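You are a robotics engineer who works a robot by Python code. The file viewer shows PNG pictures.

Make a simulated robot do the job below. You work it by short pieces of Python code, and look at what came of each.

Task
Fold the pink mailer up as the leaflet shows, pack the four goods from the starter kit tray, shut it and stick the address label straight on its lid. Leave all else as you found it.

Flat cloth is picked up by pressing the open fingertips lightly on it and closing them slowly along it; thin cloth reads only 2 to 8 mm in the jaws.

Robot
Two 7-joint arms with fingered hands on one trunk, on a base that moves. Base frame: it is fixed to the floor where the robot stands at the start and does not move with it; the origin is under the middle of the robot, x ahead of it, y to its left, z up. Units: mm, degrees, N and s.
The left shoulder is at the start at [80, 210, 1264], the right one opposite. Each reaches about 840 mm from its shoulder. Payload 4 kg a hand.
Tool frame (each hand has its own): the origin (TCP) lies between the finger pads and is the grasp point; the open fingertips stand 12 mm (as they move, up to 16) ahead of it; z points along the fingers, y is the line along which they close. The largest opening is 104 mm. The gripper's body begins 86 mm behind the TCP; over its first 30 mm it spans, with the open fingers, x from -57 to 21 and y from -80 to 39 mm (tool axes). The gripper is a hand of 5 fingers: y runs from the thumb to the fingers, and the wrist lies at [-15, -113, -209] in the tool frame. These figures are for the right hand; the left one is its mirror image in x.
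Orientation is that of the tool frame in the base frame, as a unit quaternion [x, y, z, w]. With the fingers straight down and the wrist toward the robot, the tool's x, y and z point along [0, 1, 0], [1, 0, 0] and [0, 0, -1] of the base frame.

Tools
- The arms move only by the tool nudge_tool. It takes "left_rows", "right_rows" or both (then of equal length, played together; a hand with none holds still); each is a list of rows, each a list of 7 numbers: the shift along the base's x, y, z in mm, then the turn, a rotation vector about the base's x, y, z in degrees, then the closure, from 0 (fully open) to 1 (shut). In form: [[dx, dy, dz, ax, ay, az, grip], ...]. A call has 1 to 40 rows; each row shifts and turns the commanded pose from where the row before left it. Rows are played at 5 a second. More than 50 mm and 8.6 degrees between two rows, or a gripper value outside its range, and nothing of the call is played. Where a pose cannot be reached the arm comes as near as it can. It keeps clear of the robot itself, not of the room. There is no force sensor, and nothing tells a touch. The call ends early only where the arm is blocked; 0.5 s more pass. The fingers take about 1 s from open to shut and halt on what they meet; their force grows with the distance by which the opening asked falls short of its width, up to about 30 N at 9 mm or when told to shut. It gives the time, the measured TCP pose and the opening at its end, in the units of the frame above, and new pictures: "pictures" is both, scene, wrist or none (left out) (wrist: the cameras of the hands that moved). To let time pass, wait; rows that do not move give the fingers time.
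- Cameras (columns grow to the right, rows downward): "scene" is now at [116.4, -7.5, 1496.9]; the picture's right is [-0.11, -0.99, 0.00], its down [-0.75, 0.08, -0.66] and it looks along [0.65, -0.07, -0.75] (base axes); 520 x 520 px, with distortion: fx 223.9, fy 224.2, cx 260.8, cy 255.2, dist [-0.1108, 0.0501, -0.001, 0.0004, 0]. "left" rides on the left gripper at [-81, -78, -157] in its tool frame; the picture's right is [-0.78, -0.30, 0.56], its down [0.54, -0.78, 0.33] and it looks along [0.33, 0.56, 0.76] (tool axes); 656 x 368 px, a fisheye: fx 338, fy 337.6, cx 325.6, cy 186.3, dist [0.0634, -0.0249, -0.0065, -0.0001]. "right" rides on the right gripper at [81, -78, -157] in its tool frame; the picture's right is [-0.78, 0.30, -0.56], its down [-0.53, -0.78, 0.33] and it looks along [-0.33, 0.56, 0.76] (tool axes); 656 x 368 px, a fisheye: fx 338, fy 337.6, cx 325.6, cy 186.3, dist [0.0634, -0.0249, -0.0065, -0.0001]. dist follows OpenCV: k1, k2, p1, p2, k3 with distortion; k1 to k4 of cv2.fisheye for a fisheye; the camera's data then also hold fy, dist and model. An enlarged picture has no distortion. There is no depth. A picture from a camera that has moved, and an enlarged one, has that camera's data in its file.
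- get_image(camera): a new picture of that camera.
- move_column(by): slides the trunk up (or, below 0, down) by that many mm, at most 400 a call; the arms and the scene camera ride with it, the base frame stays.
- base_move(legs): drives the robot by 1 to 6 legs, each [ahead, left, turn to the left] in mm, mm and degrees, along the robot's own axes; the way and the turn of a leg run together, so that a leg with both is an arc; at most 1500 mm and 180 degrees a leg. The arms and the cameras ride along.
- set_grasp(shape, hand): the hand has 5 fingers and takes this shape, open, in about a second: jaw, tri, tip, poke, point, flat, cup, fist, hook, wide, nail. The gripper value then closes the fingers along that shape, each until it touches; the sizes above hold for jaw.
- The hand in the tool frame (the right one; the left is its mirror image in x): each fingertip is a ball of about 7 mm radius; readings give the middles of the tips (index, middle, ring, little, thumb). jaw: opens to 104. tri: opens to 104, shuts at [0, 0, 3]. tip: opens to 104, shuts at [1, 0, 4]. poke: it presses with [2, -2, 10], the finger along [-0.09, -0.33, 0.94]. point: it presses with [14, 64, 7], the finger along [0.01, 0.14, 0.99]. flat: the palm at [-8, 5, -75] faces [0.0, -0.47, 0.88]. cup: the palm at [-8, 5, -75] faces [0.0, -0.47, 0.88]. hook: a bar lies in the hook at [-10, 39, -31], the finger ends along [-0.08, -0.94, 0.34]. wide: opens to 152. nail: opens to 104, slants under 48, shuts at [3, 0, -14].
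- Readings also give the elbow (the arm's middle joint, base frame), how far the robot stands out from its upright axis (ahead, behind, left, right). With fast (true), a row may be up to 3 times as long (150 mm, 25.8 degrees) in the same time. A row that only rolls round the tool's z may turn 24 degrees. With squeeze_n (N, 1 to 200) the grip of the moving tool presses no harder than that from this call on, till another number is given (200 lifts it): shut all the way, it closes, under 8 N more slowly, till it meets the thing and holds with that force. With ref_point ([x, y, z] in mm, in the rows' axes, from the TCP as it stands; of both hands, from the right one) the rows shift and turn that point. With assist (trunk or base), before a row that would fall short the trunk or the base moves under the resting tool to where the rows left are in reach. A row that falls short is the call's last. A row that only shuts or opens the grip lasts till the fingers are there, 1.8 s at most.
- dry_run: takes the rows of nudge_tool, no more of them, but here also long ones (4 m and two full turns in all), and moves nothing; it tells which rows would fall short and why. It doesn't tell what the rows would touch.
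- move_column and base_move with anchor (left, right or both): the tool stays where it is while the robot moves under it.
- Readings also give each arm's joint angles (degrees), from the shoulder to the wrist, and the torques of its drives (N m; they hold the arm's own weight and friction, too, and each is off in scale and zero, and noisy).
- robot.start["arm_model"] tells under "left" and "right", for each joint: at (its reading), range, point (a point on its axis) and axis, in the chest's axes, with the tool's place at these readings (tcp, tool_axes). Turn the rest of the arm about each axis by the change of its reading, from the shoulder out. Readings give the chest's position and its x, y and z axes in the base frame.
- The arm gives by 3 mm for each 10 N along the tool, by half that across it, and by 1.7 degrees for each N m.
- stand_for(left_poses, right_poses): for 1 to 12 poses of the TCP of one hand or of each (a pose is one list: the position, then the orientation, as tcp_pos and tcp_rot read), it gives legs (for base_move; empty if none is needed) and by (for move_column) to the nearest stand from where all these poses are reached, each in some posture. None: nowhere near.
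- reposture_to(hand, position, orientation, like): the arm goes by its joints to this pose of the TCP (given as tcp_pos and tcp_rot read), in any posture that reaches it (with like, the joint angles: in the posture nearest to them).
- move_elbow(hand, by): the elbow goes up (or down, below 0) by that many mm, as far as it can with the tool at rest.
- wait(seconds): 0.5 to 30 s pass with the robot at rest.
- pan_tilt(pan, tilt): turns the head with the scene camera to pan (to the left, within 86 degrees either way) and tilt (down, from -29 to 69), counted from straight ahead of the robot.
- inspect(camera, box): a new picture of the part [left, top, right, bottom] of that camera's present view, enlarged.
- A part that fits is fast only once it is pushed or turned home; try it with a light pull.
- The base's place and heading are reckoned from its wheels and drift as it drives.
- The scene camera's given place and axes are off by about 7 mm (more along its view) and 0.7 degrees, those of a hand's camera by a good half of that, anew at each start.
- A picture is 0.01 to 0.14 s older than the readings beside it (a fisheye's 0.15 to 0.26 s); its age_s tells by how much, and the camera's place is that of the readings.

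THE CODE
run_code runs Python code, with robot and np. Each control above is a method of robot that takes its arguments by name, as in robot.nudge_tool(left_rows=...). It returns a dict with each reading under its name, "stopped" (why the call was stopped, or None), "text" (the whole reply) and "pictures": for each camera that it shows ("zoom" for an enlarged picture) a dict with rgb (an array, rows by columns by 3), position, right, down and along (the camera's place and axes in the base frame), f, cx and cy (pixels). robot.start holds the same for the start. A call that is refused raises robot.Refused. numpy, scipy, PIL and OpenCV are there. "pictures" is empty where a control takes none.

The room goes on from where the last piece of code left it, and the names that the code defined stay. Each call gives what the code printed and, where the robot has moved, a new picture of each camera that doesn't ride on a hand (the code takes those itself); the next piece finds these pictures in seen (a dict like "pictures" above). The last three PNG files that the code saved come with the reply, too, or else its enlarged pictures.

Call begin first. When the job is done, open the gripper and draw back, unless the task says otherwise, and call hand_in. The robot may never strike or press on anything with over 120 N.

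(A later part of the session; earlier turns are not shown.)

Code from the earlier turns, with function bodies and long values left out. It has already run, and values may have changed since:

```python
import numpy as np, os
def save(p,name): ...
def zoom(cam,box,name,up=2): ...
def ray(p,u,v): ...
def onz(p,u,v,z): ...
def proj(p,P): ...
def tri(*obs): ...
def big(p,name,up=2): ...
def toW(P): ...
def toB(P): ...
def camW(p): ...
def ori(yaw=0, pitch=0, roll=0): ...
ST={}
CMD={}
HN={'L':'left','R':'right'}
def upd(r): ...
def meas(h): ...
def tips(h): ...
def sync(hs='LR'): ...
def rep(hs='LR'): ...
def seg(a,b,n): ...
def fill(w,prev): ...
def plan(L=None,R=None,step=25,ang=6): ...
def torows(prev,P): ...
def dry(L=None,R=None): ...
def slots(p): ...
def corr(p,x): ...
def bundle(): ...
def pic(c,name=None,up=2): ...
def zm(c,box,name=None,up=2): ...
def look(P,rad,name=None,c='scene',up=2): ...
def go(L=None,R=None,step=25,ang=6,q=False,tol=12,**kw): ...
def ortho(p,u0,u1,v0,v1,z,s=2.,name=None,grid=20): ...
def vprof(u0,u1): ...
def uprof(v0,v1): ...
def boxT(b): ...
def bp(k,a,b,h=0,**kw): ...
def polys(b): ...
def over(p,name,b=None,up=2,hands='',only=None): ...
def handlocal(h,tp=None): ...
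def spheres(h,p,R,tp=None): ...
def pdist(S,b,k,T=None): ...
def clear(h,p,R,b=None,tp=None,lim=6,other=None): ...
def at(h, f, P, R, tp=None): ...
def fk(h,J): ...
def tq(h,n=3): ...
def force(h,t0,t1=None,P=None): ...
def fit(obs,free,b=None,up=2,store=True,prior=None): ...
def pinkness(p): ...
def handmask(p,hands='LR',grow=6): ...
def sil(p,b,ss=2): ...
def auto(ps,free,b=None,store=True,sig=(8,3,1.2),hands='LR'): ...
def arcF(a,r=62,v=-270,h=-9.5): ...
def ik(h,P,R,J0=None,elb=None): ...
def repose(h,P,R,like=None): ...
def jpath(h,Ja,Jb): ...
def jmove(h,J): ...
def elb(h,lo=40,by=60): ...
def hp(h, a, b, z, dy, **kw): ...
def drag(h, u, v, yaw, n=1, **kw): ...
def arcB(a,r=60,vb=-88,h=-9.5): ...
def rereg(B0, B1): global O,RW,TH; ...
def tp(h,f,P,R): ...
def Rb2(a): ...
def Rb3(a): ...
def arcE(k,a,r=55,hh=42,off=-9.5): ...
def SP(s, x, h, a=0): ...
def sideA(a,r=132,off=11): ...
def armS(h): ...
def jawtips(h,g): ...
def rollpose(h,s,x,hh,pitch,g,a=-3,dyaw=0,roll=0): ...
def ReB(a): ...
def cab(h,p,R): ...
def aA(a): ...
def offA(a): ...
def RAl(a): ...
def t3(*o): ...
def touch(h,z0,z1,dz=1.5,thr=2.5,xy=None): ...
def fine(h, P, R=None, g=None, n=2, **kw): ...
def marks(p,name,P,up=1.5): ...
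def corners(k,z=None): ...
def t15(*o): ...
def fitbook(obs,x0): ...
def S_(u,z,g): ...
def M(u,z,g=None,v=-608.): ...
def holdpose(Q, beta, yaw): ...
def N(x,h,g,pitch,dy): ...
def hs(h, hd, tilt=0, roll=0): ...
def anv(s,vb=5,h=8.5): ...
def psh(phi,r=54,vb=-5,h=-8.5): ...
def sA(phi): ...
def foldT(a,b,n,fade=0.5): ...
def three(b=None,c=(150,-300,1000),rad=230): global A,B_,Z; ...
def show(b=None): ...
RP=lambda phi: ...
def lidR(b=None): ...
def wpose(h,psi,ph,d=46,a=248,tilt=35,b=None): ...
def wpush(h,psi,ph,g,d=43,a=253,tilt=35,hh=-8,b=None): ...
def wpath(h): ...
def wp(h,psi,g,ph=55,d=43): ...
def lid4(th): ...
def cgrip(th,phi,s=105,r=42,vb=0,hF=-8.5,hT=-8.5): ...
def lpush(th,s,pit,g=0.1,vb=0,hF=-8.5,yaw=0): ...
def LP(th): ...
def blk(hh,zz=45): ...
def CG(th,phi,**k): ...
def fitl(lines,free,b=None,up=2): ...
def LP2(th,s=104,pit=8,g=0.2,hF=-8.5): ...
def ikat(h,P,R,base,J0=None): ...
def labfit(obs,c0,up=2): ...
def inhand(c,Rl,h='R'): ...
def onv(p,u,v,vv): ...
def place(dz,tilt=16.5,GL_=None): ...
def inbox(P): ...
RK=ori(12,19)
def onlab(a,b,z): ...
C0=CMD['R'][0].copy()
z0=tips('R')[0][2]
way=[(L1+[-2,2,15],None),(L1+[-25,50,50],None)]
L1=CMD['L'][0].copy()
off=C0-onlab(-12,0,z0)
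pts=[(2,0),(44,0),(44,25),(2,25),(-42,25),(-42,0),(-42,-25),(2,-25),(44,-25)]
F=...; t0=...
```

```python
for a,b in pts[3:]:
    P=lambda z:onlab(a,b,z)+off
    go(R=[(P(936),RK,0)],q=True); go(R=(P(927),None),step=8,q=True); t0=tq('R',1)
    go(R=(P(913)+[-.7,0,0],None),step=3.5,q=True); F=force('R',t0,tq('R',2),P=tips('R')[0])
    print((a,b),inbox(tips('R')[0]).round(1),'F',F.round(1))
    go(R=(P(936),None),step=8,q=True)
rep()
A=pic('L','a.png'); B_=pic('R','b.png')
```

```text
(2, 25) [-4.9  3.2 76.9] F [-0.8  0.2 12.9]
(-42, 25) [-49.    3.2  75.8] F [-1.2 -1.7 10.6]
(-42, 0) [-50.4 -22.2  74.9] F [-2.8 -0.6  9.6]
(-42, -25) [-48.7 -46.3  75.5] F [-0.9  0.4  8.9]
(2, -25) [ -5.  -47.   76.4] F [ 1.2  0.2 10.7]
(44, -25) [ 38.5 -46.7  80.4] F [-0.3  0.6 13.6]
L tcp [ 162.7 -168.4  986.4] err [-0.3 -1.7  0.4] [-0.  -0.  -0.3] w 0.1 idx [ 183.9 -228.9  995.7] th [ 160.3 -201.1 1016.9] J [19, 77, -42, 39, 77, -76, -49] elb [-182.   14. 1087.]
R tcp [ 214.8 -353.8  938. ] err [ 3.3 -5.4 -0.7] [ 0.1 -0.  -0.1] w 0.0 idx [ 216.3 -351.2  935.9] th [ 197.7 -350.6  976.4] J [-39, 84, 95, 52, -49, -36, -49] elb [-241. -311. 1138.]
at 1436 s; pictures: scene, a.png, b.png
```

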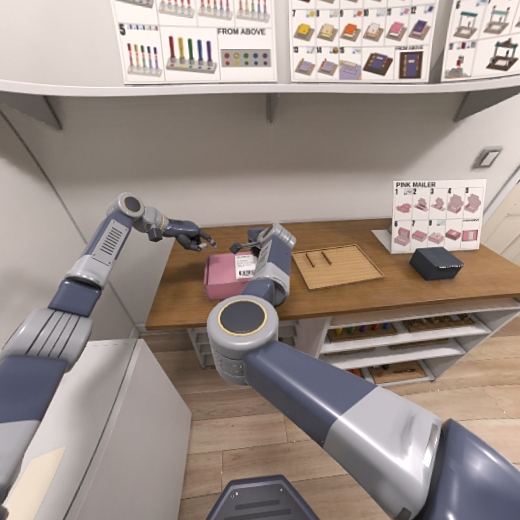

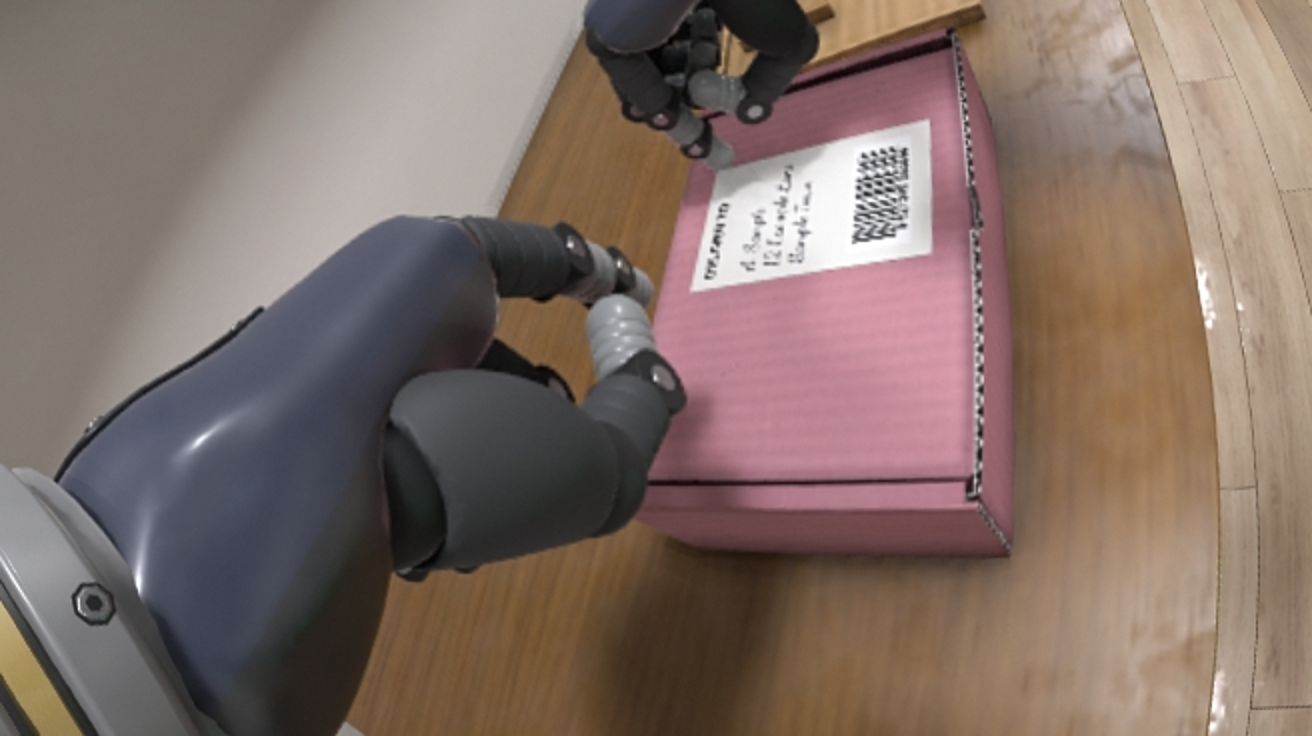

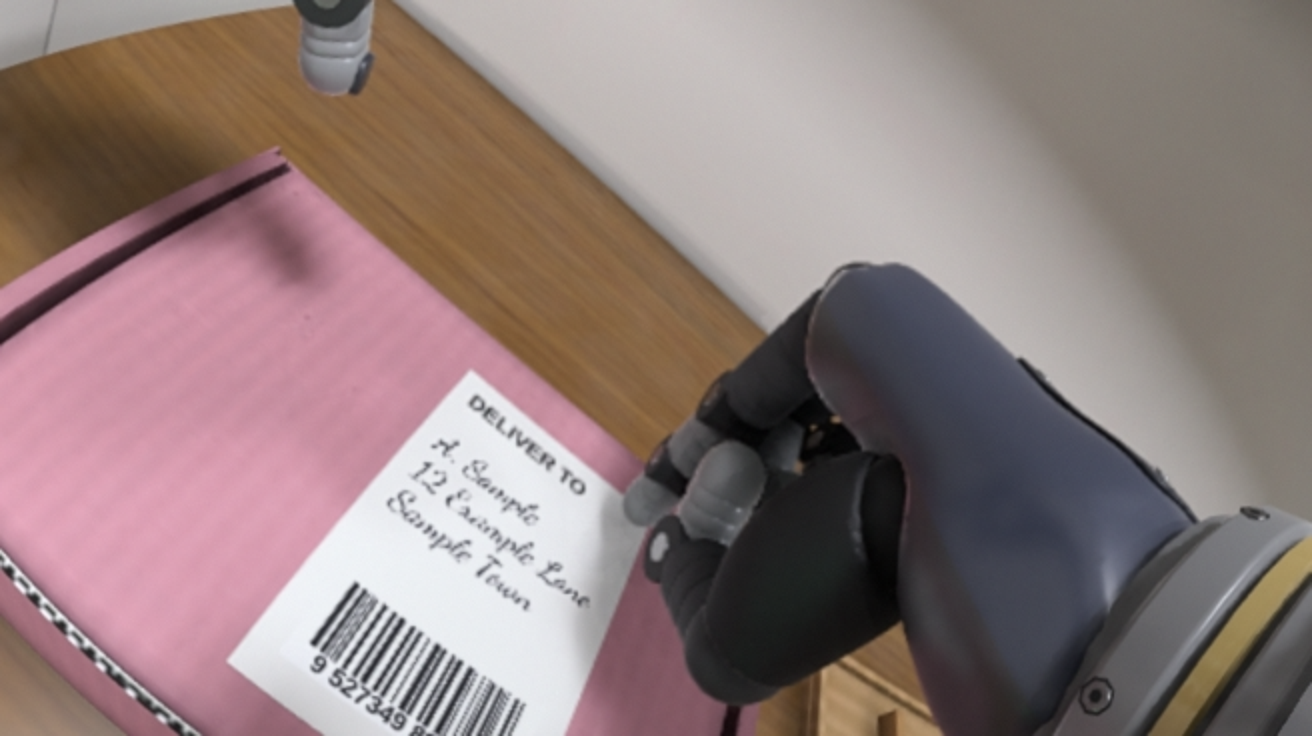

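```python
P=lambda z:onlab(-10,0,z)+off
go(R=[(P(936),RK,0)],q=True)
A0=look(onlab(0,0,917),110,'a0.png',c='L')
go(R=(P(927),None),step=8,q=True); t0=tq('R',2)
go(R=(P(917.5),None),step=3,q=True); print(inbox(tips('R')[0]).round(1),force('R',t0,tq('R',2),P=tips('R')[0]).round(1))
go(R=(P(917.5)+[7,0,0],None),step=1.5,q=True); print(inbox(tips('R')[0]).round(1),force('R',t0,tq('R',2),P=tips('R')[0]).round(1))
go(R=[(P(936)+[7,0,0],None),(P(936),None)],step=6,q=True)
A1=look(onlab(0,0,917),110,'a1.png',c='L')
```

```text
[-14.4 -24.   78.8] [0.9 0.2 4. ]
[-13.7 -23.8  77.2] [-1.1  0.   5.1]
at 1446 s; pictures: scene, a0.png, a1.png
```

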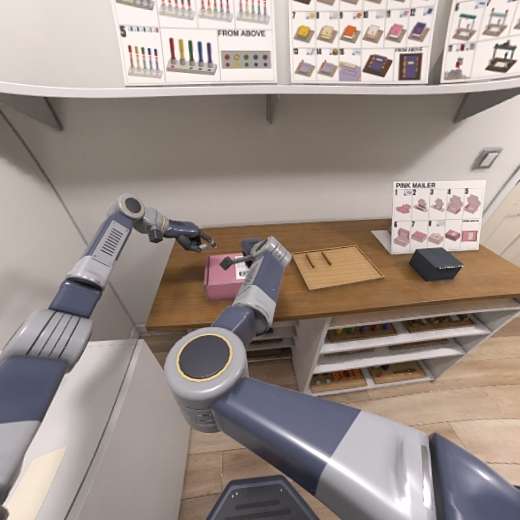

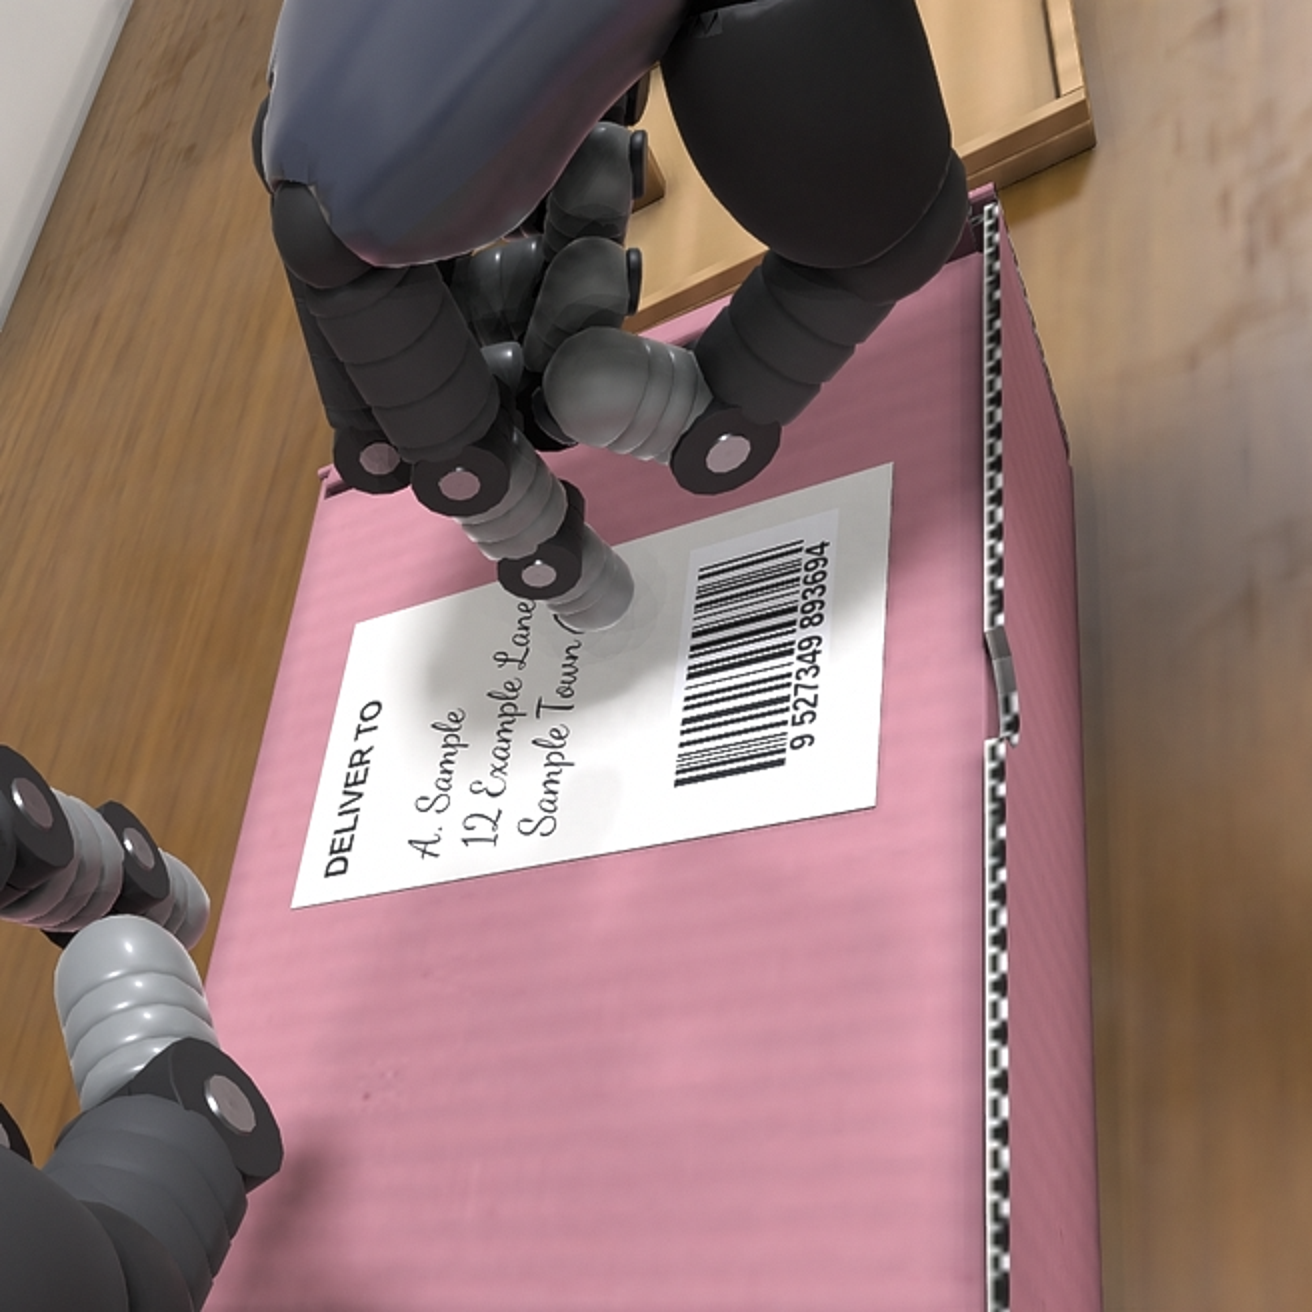

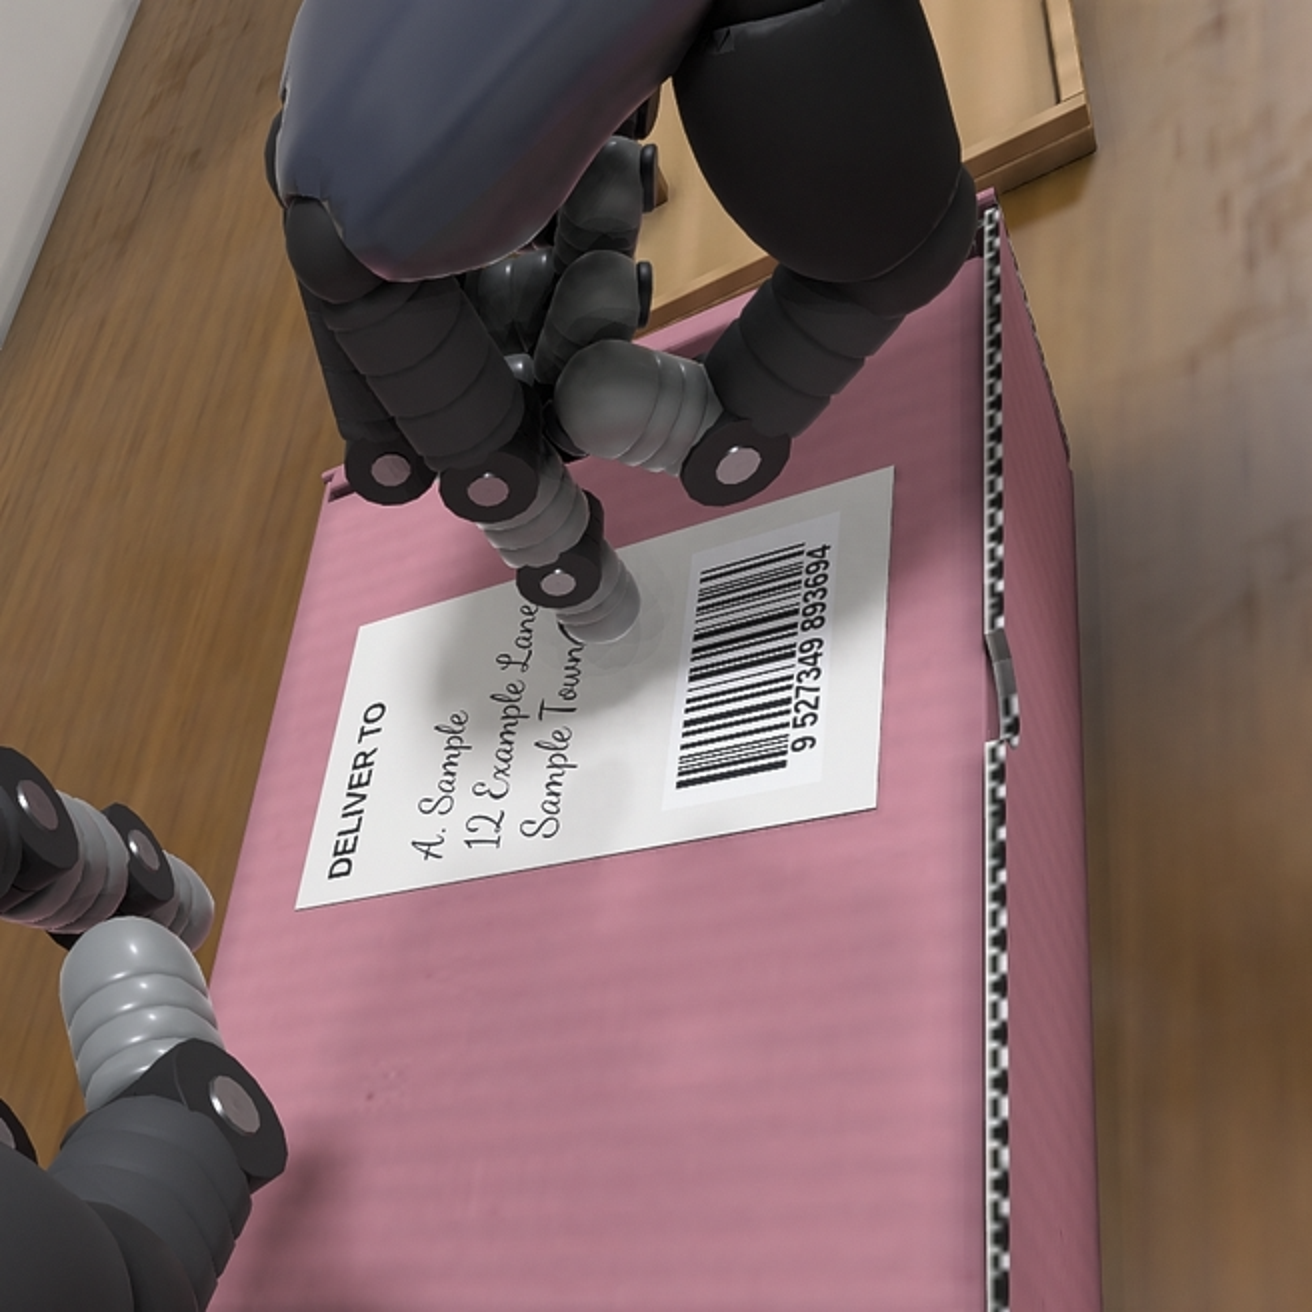

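```python
go(R=(P(927),None),step=8,q=True); t0=tq('R',2)
go(R=(P(918.5),None),step=3,q=True); s0=inbox(tips('R')[0]); print(s0.round(1),force('R',t0,tq('R',2),P=tips('R')[0]).round(1))
for d in (8,13,18,23):
    go(R=(P(918.5)+[d,0,0],None),step=1.5,q=True); s1=inbox(tips('R')[0]); print(d,s1.round(1),force('R',t0,tq('R',1),P=tips('R')[0]).round(1))
    if s1[0]-s0[0]>7: break
go(R=[(P(936)+[d-3,0,0],None),(P(938),None)],step=6,q=True)
A2=look(onlab(0,0,917),110,'a1.png',c='L')
```

```text
[-16.2 -20.8  76.8] [0.8 0.5 2.6]
8 [ -6.3 -22.5  78.1] [1.7 0.4 2. ]
at 1454 s; pictures: scene, a1.png
```

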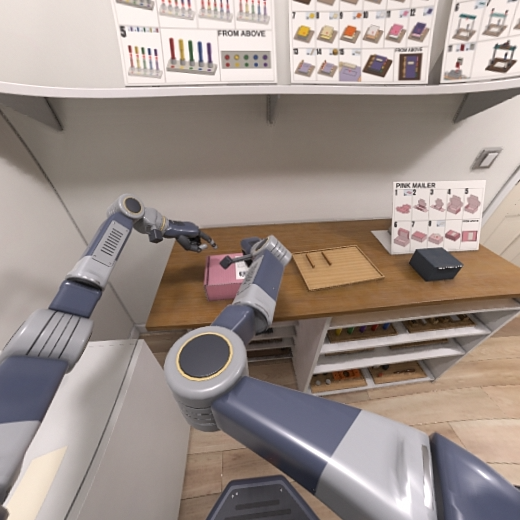

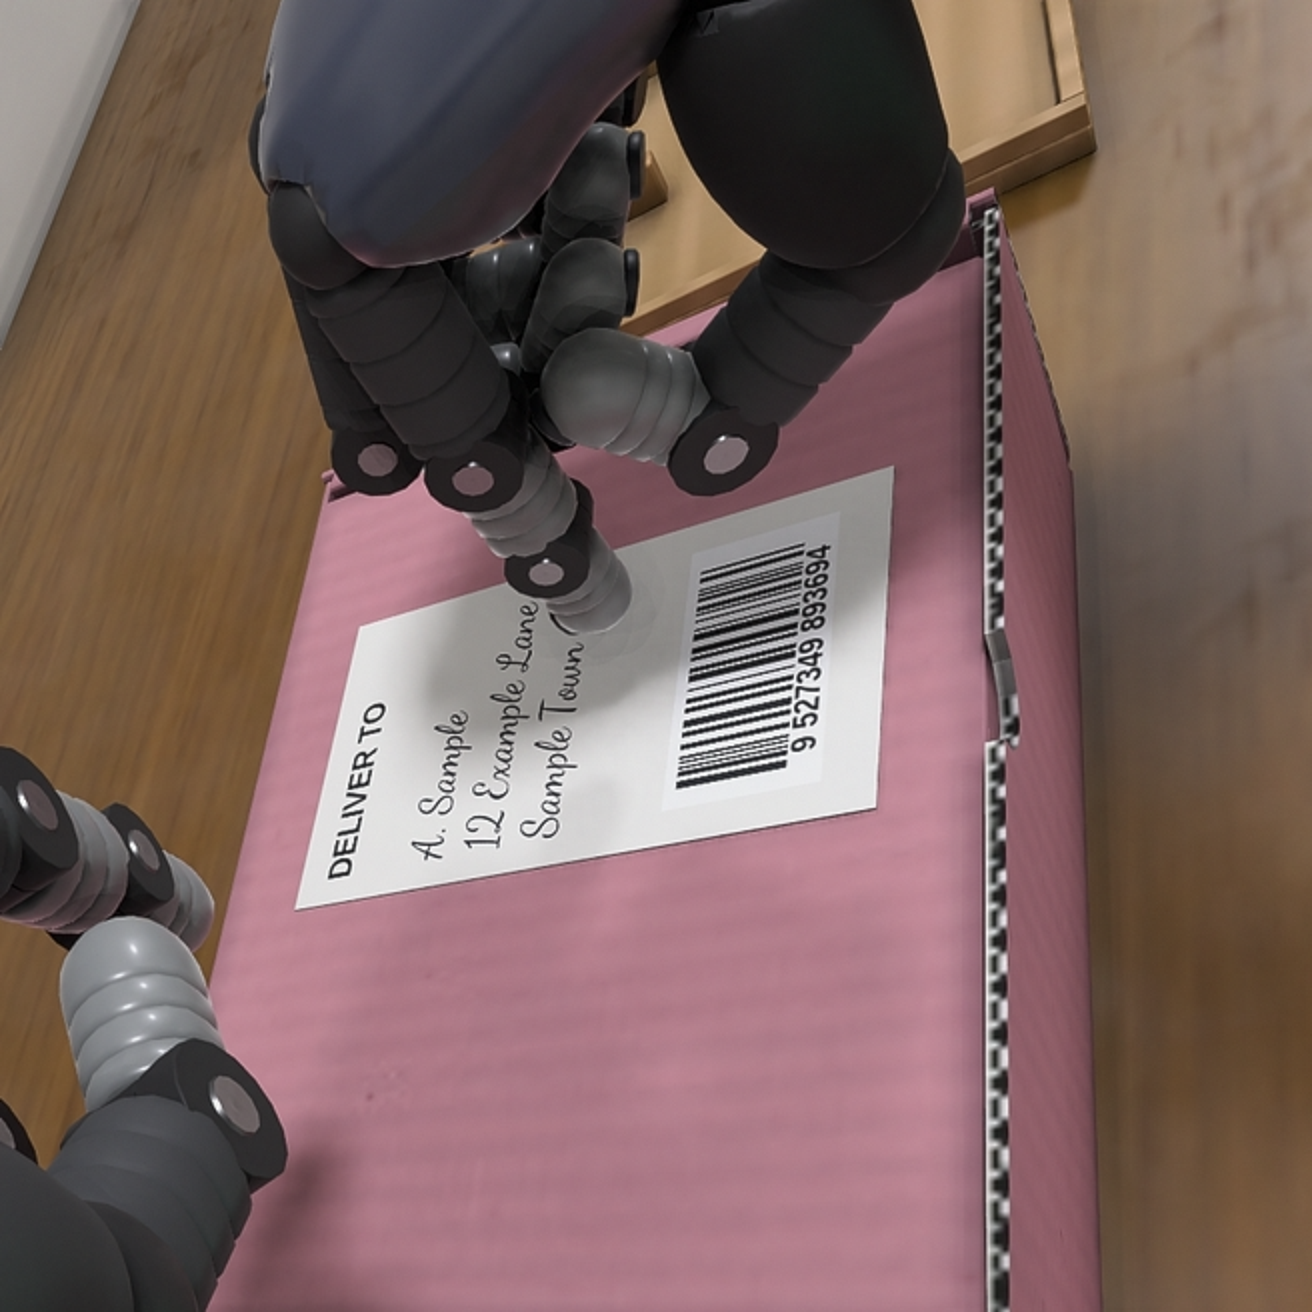

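```python
go(R=(P(927),None),step=8,q=True); t0=tq('R',2)
go(R=(P(916.5),None),step=3,q=True); s0=inbox(tips('R')[0]); print(s0.round(1),force('R',t0,tq('R',2),P=tips('R')[0]).round(1))
for d in (6,10,14,18,22,26):
    go(R=(P(916.5)+[d,0,0],None),step=1.5,q=True); s1=inbox(tips('R')[0]); print(d,s1.round(1),force('R',t0,tq('R',1),P=tips('R')[0]).round(1))
    if s1[0]-s0[0]>7: break
go(R=[(P(936)+[d-5,0,0],None),(P(938),None)],step=6,q=True)
A2=look(onlab(0,0,917),110,'a1.png',c='L')
```

```text
[-17.1 -22.7  78.3] [-0.7  0.8  6.2]
6 [-12.4 -24.6  77. ] [-0.8  0.3  4.3]
10 [ -2.6 -22.7  76.7] [-1.6 -0.   4.4]
at 1463 s; pictures: scene, a1.png
```

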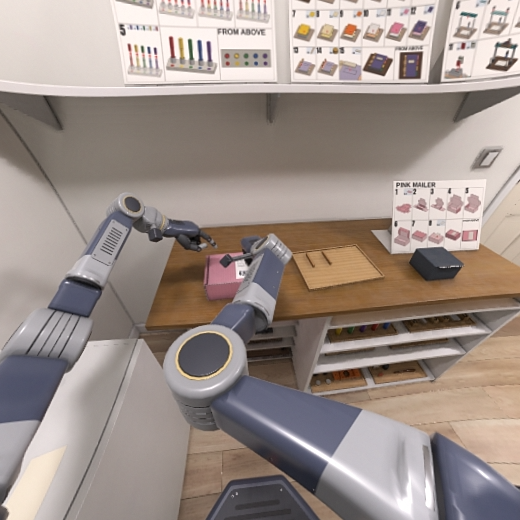

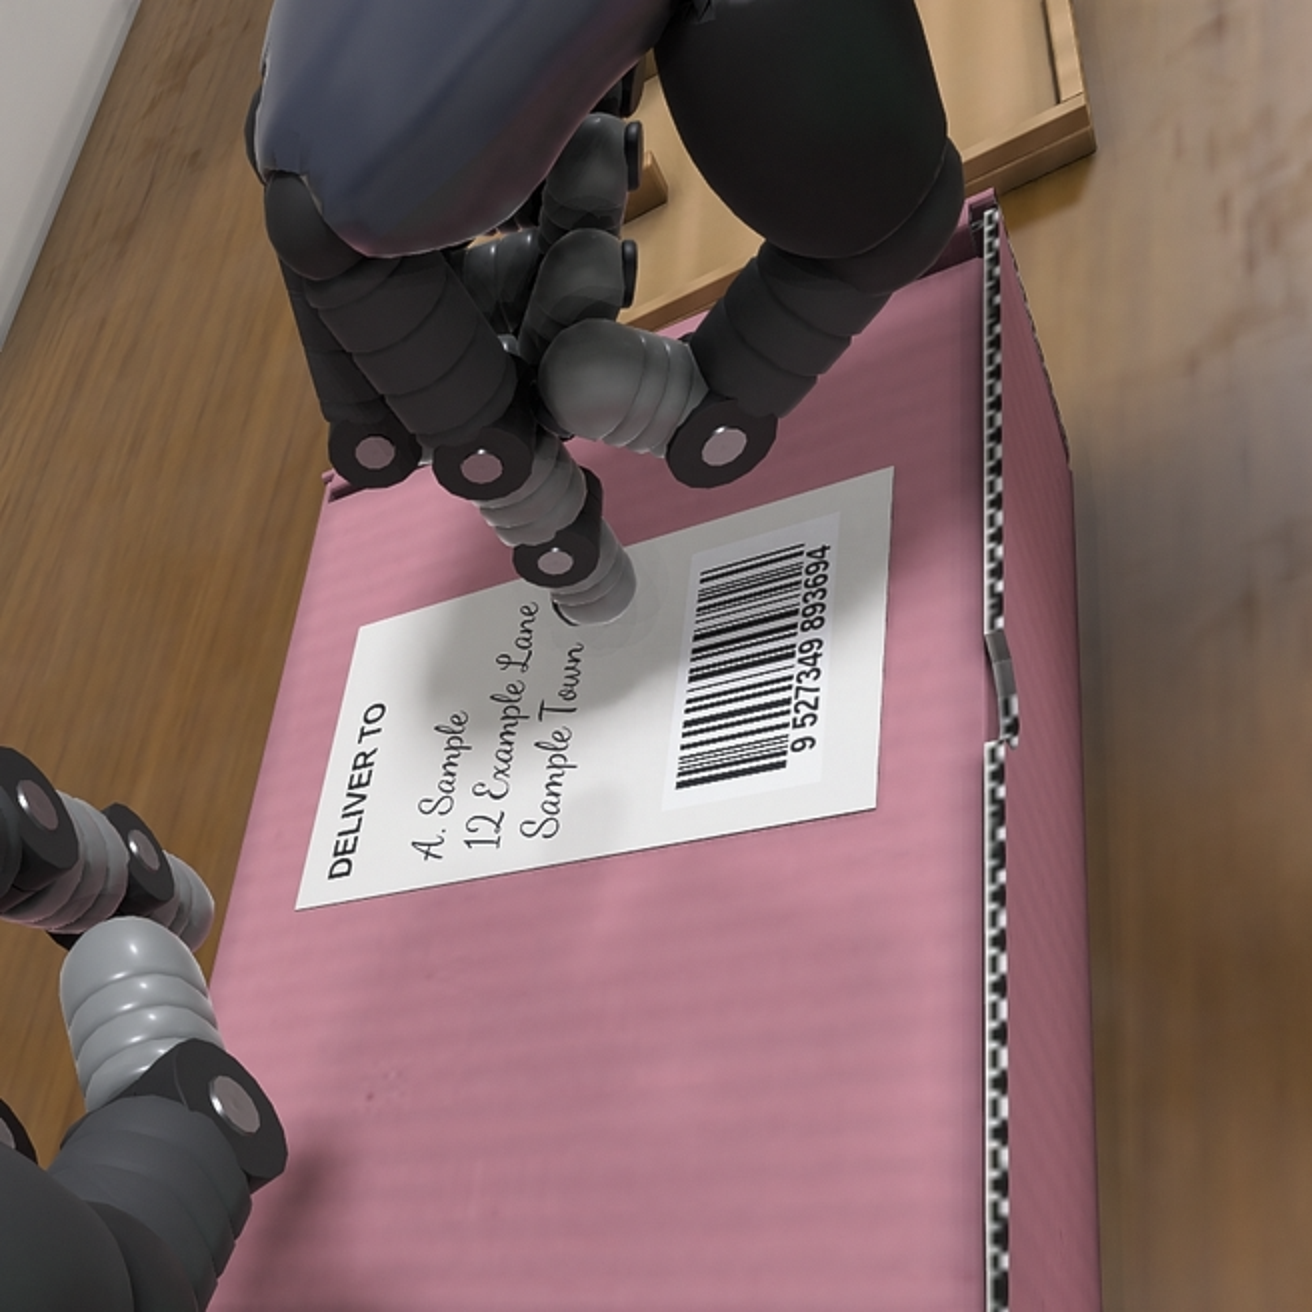

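```python
wR=[(CMD['R'][0]+[-5,-10,50],None),(np.array([90,-500,1040.]),None)]
wL=[(CMD['L'][0]+[-10,10,30],None),(np.array([100,-90,1050.]),None)]
if dry(L=wL,R=wR): go(L=wL,R=wR)
Z=look((175,-305,900),170,'z.png'); A=pic('L','a.png'); B_=pic('R','b.png')
```

```text
DRY: every row is in reach
L tcp [  98.9  -91.7 1050.7] err [-1.1 -1.7  0.7] [-0.1 -0.2 -0.1] w 0.1 idx [ 120.2 -152.1 1060.1] th [  96.4 -124.4 1081.2] J [33, 77, -38, 57, 79, -89, -43] elb [-215.   75. 1077.]
R tcp [  93.  -507.8 1040.8] err [ 3.  -7.8  0.8] [ 0.2  0.1 -0. ] w 0.0 idx [  92.3 -506.1 1037.8] th [  75.9 -506.  1078.1] J [-40, 98, 90, 91, -44, -69, -75] elb [-243. -308. 1206.]
at 1467 s; pictures: scene, z.png, a.png, b.png
```

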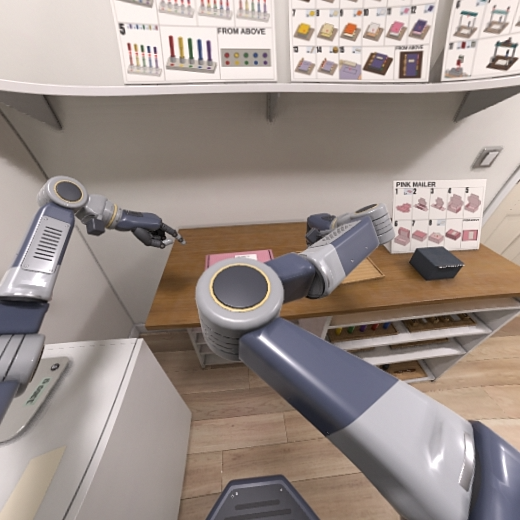

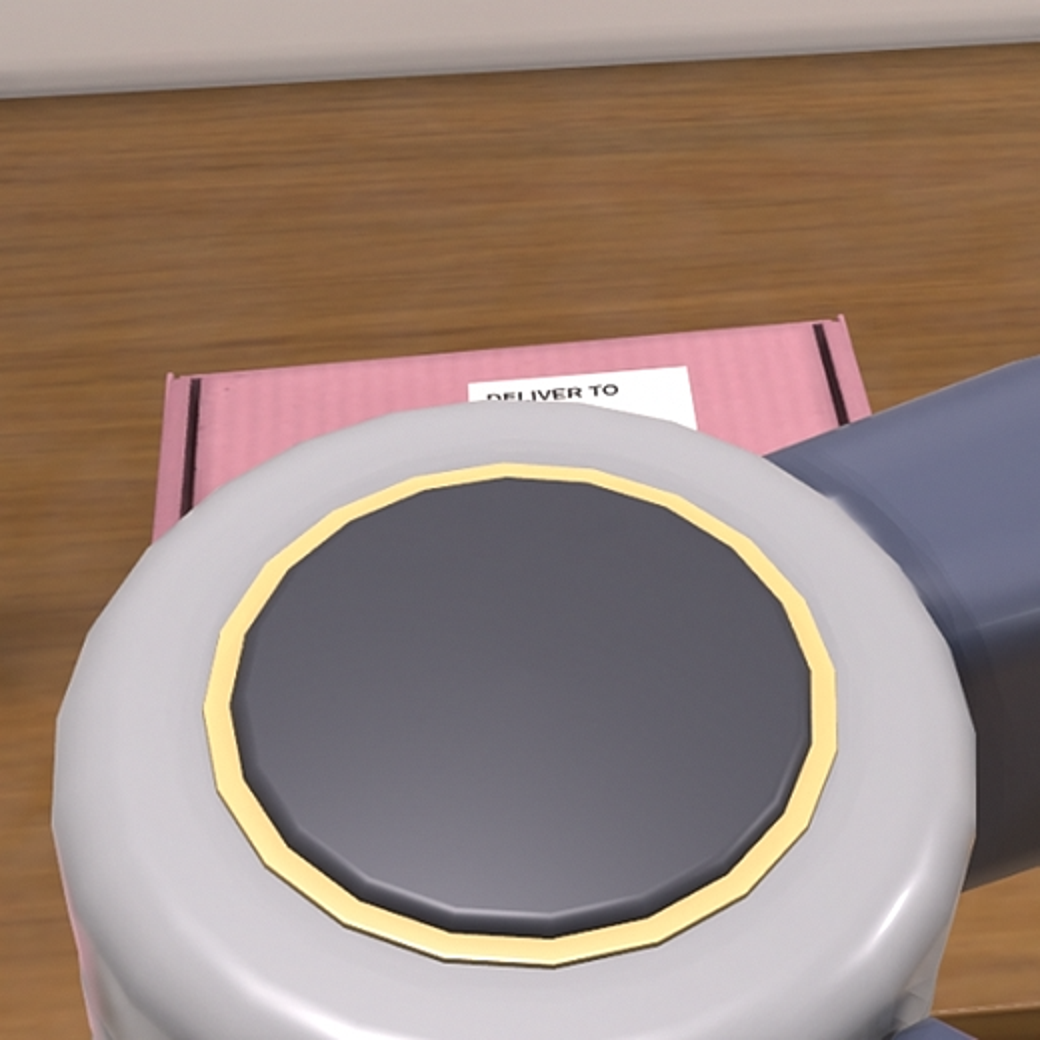

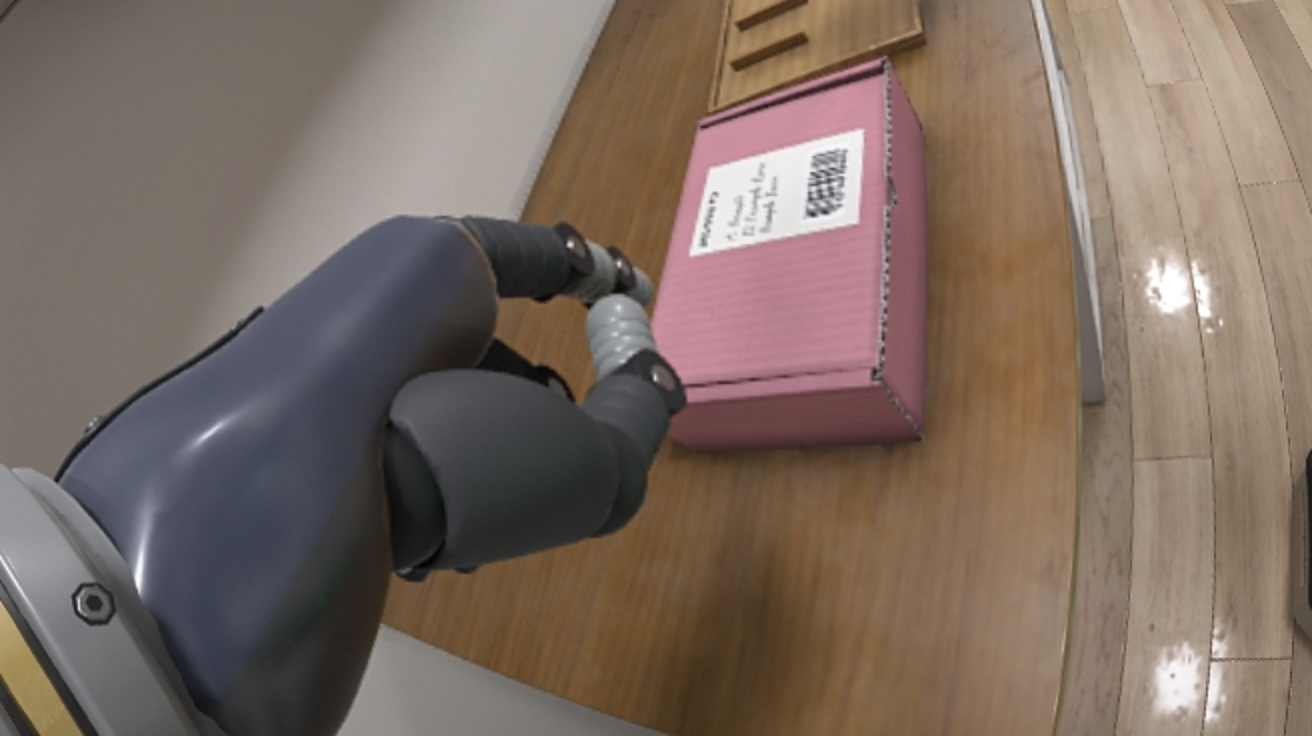

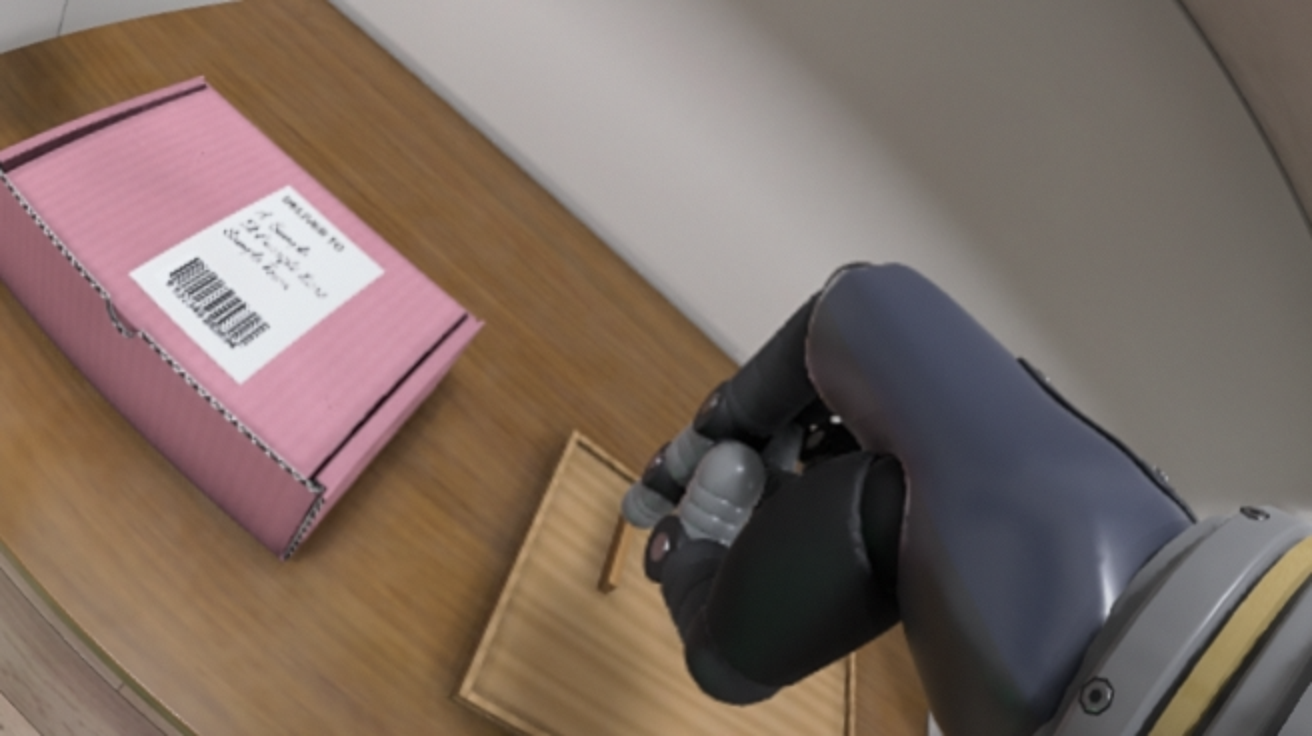

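```python
for h in 'LR':
    upd(robot.set_grasp(shape='jaw',hand=HN[h])); CMD[h]=list(CMD[h]); CMD[h][2]=0
go(L=(None,None,0),R=(None,None,0),squeeze_n=200,q=True)
r=upd(robot.move_elbow(hand='right',by=-160)); print(r['stopped']); rep()
Z=look((175,-305,900),170,'z.png')
Lf=zm('scene',[385,170,495,260],'lf.png')
```

```text
None
L tcp [  99.1  -91.8 1050.7] err [-0.9 -1.8  0.7] [-0.  -0.  -0.3] w 96.4 idx [ 124.4 -143.5 1056.6] th [  69.3  -42.2 1040.9] J [34, 77, -40, 57, 80, -89, -43] elb [-217.   75. 1084.]
R tcp [  93.5 -507.6 1040.5] err [ 3.5 -7.6  0.5] [ 0.1  0.1 -0.1] w 96.7 idx [ 147.7 -489.2 1057.4] th [  38.9 -518.4 1018.7] J [-31, 68, 57, 91, -19, -86, -48] elb [-235. -363. 1044.]
at 1474 s; pictures: scene, z.png, lf.png
```

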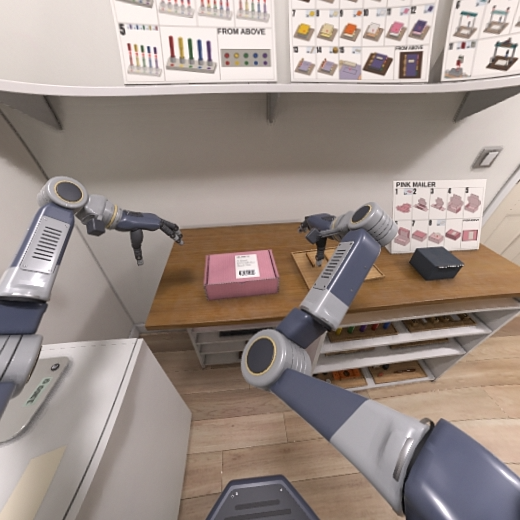

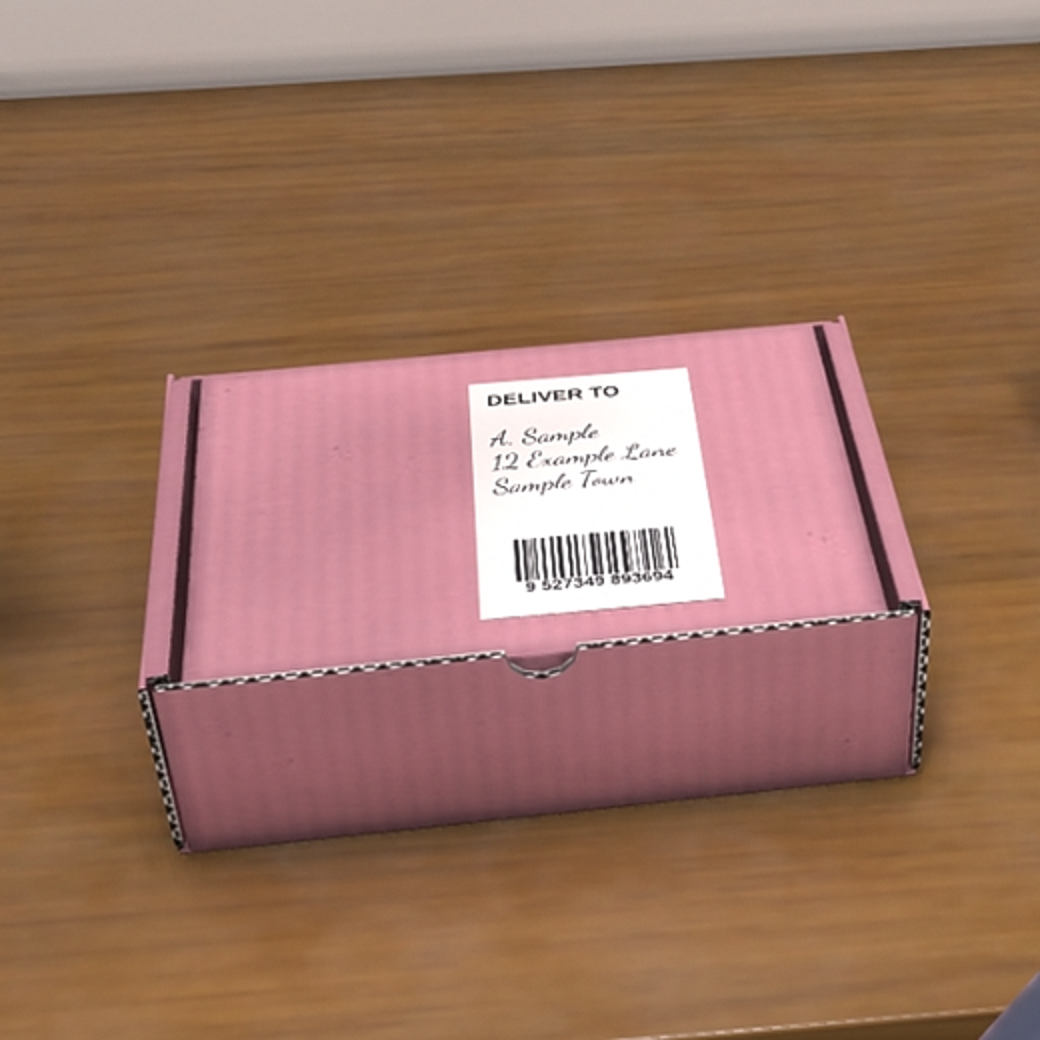

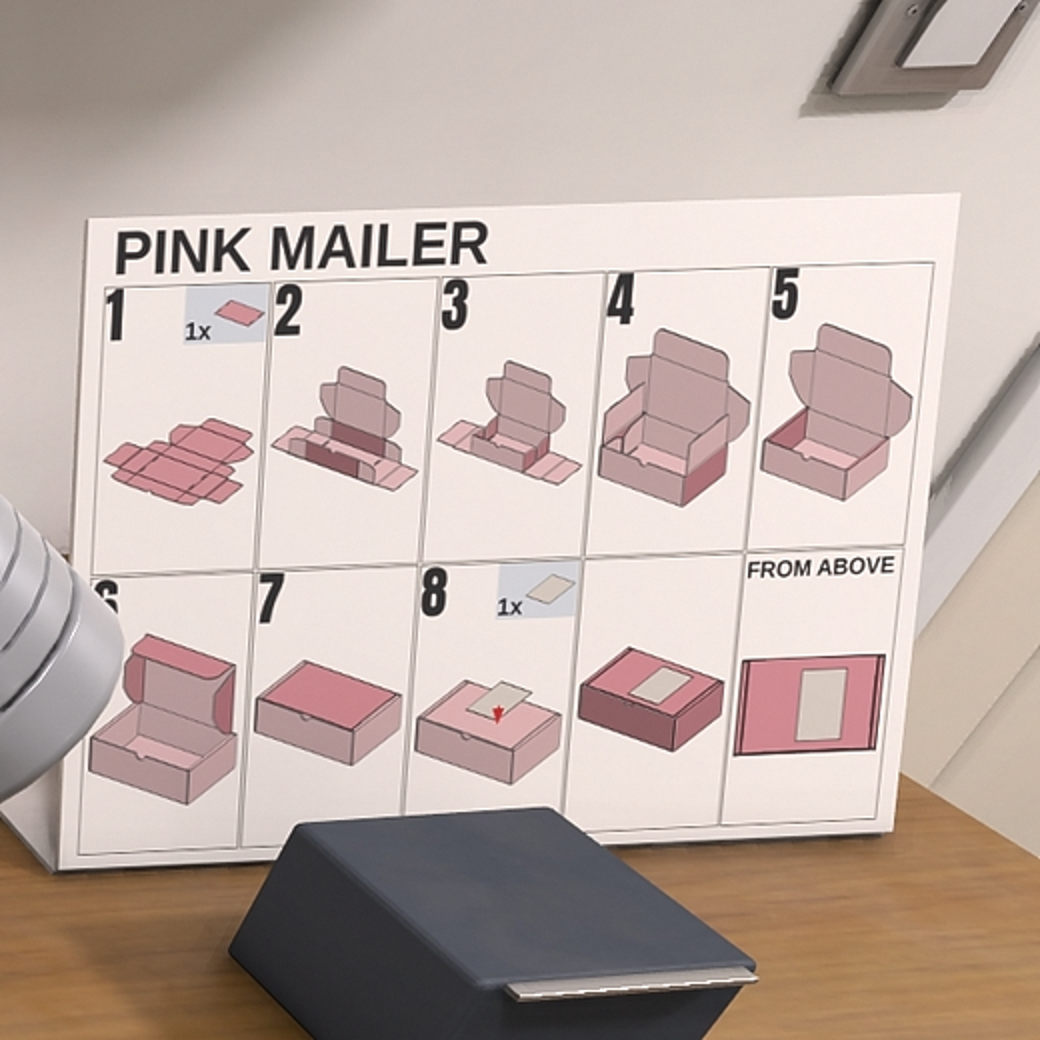

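```python
f=lambda u,v:inbox(onz(Z,u/2-.5,v/2-.5,916.5))[:2]
Lc=np.array([f(469,385),f(687,368),f(724,598),f(481,619)]); Bc=np.array([f(196,381),f(818,326),f(894,609),f(176,679)])
ang=lambda d:np.degrees(np.arctan2(d[1],d[0]))
print(Lc.round(1),Lc.mean(0).round(1),Bc.round(1),Bc.mean(0).round(1))
print('label yaw',ang(Lc[0]+Lc[1]-Lc[2]-Lc[3]).round(1),'box yaw',ang(Bc[0]+Bc[1]-Bc[2]-Bc[3]).round(1))
wR=(np.array([20,-520,1080.]),None); wL=(np.array([40,-80,1080.]),None)
if dry(L=wL,R=wR): go(L=wL,R=wR)
upd(robot.wait(seconds=8))
Z2=look((175,-305,900),170,'z.png'); B_=pic('R','b.png'); A=pic('L','a.png')
```

```text
[[ 56.1  15.9]
 [ 55.2 -59.9]
 [-61.8 -57.2]
 [-60.7  17.8]] [ -2.8 -20.9] [[  71.5  109.4]
 [  73.  -109.3]
 [ -73.9 -108.3]
 [ -73.8  109. ]] [-0.8  0.2]
label yaw -1.2 box yaw -0.1
DRY: every row is in reach
L tcp [  39.4  -83.  1083.1] err [-0.6 -3.   3.1] [ 0.  -0.1 -0.1] w 96.4 idx [  64.9 -134.7 1089. ] th [   9.6  -33.5 1073.3] J [40, 75, -37, 72, 82, -96, -34] elb [-239.  101. 1072.]
R tcp [  21.5 -527.5 1082.2] err [ 1.5 -7.5  2.2] [-0.1 -0.1  0. ] w 96.7 idx [  75.6 -508.9 1099.2] th [ -33.  -538.5 1060.3] J [-30, 70, 54, 105, -21, -102, -51] elb [-231. -362. 1049.]
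at 1490 s; pictures: scene, z.png, b.png, a.png
```

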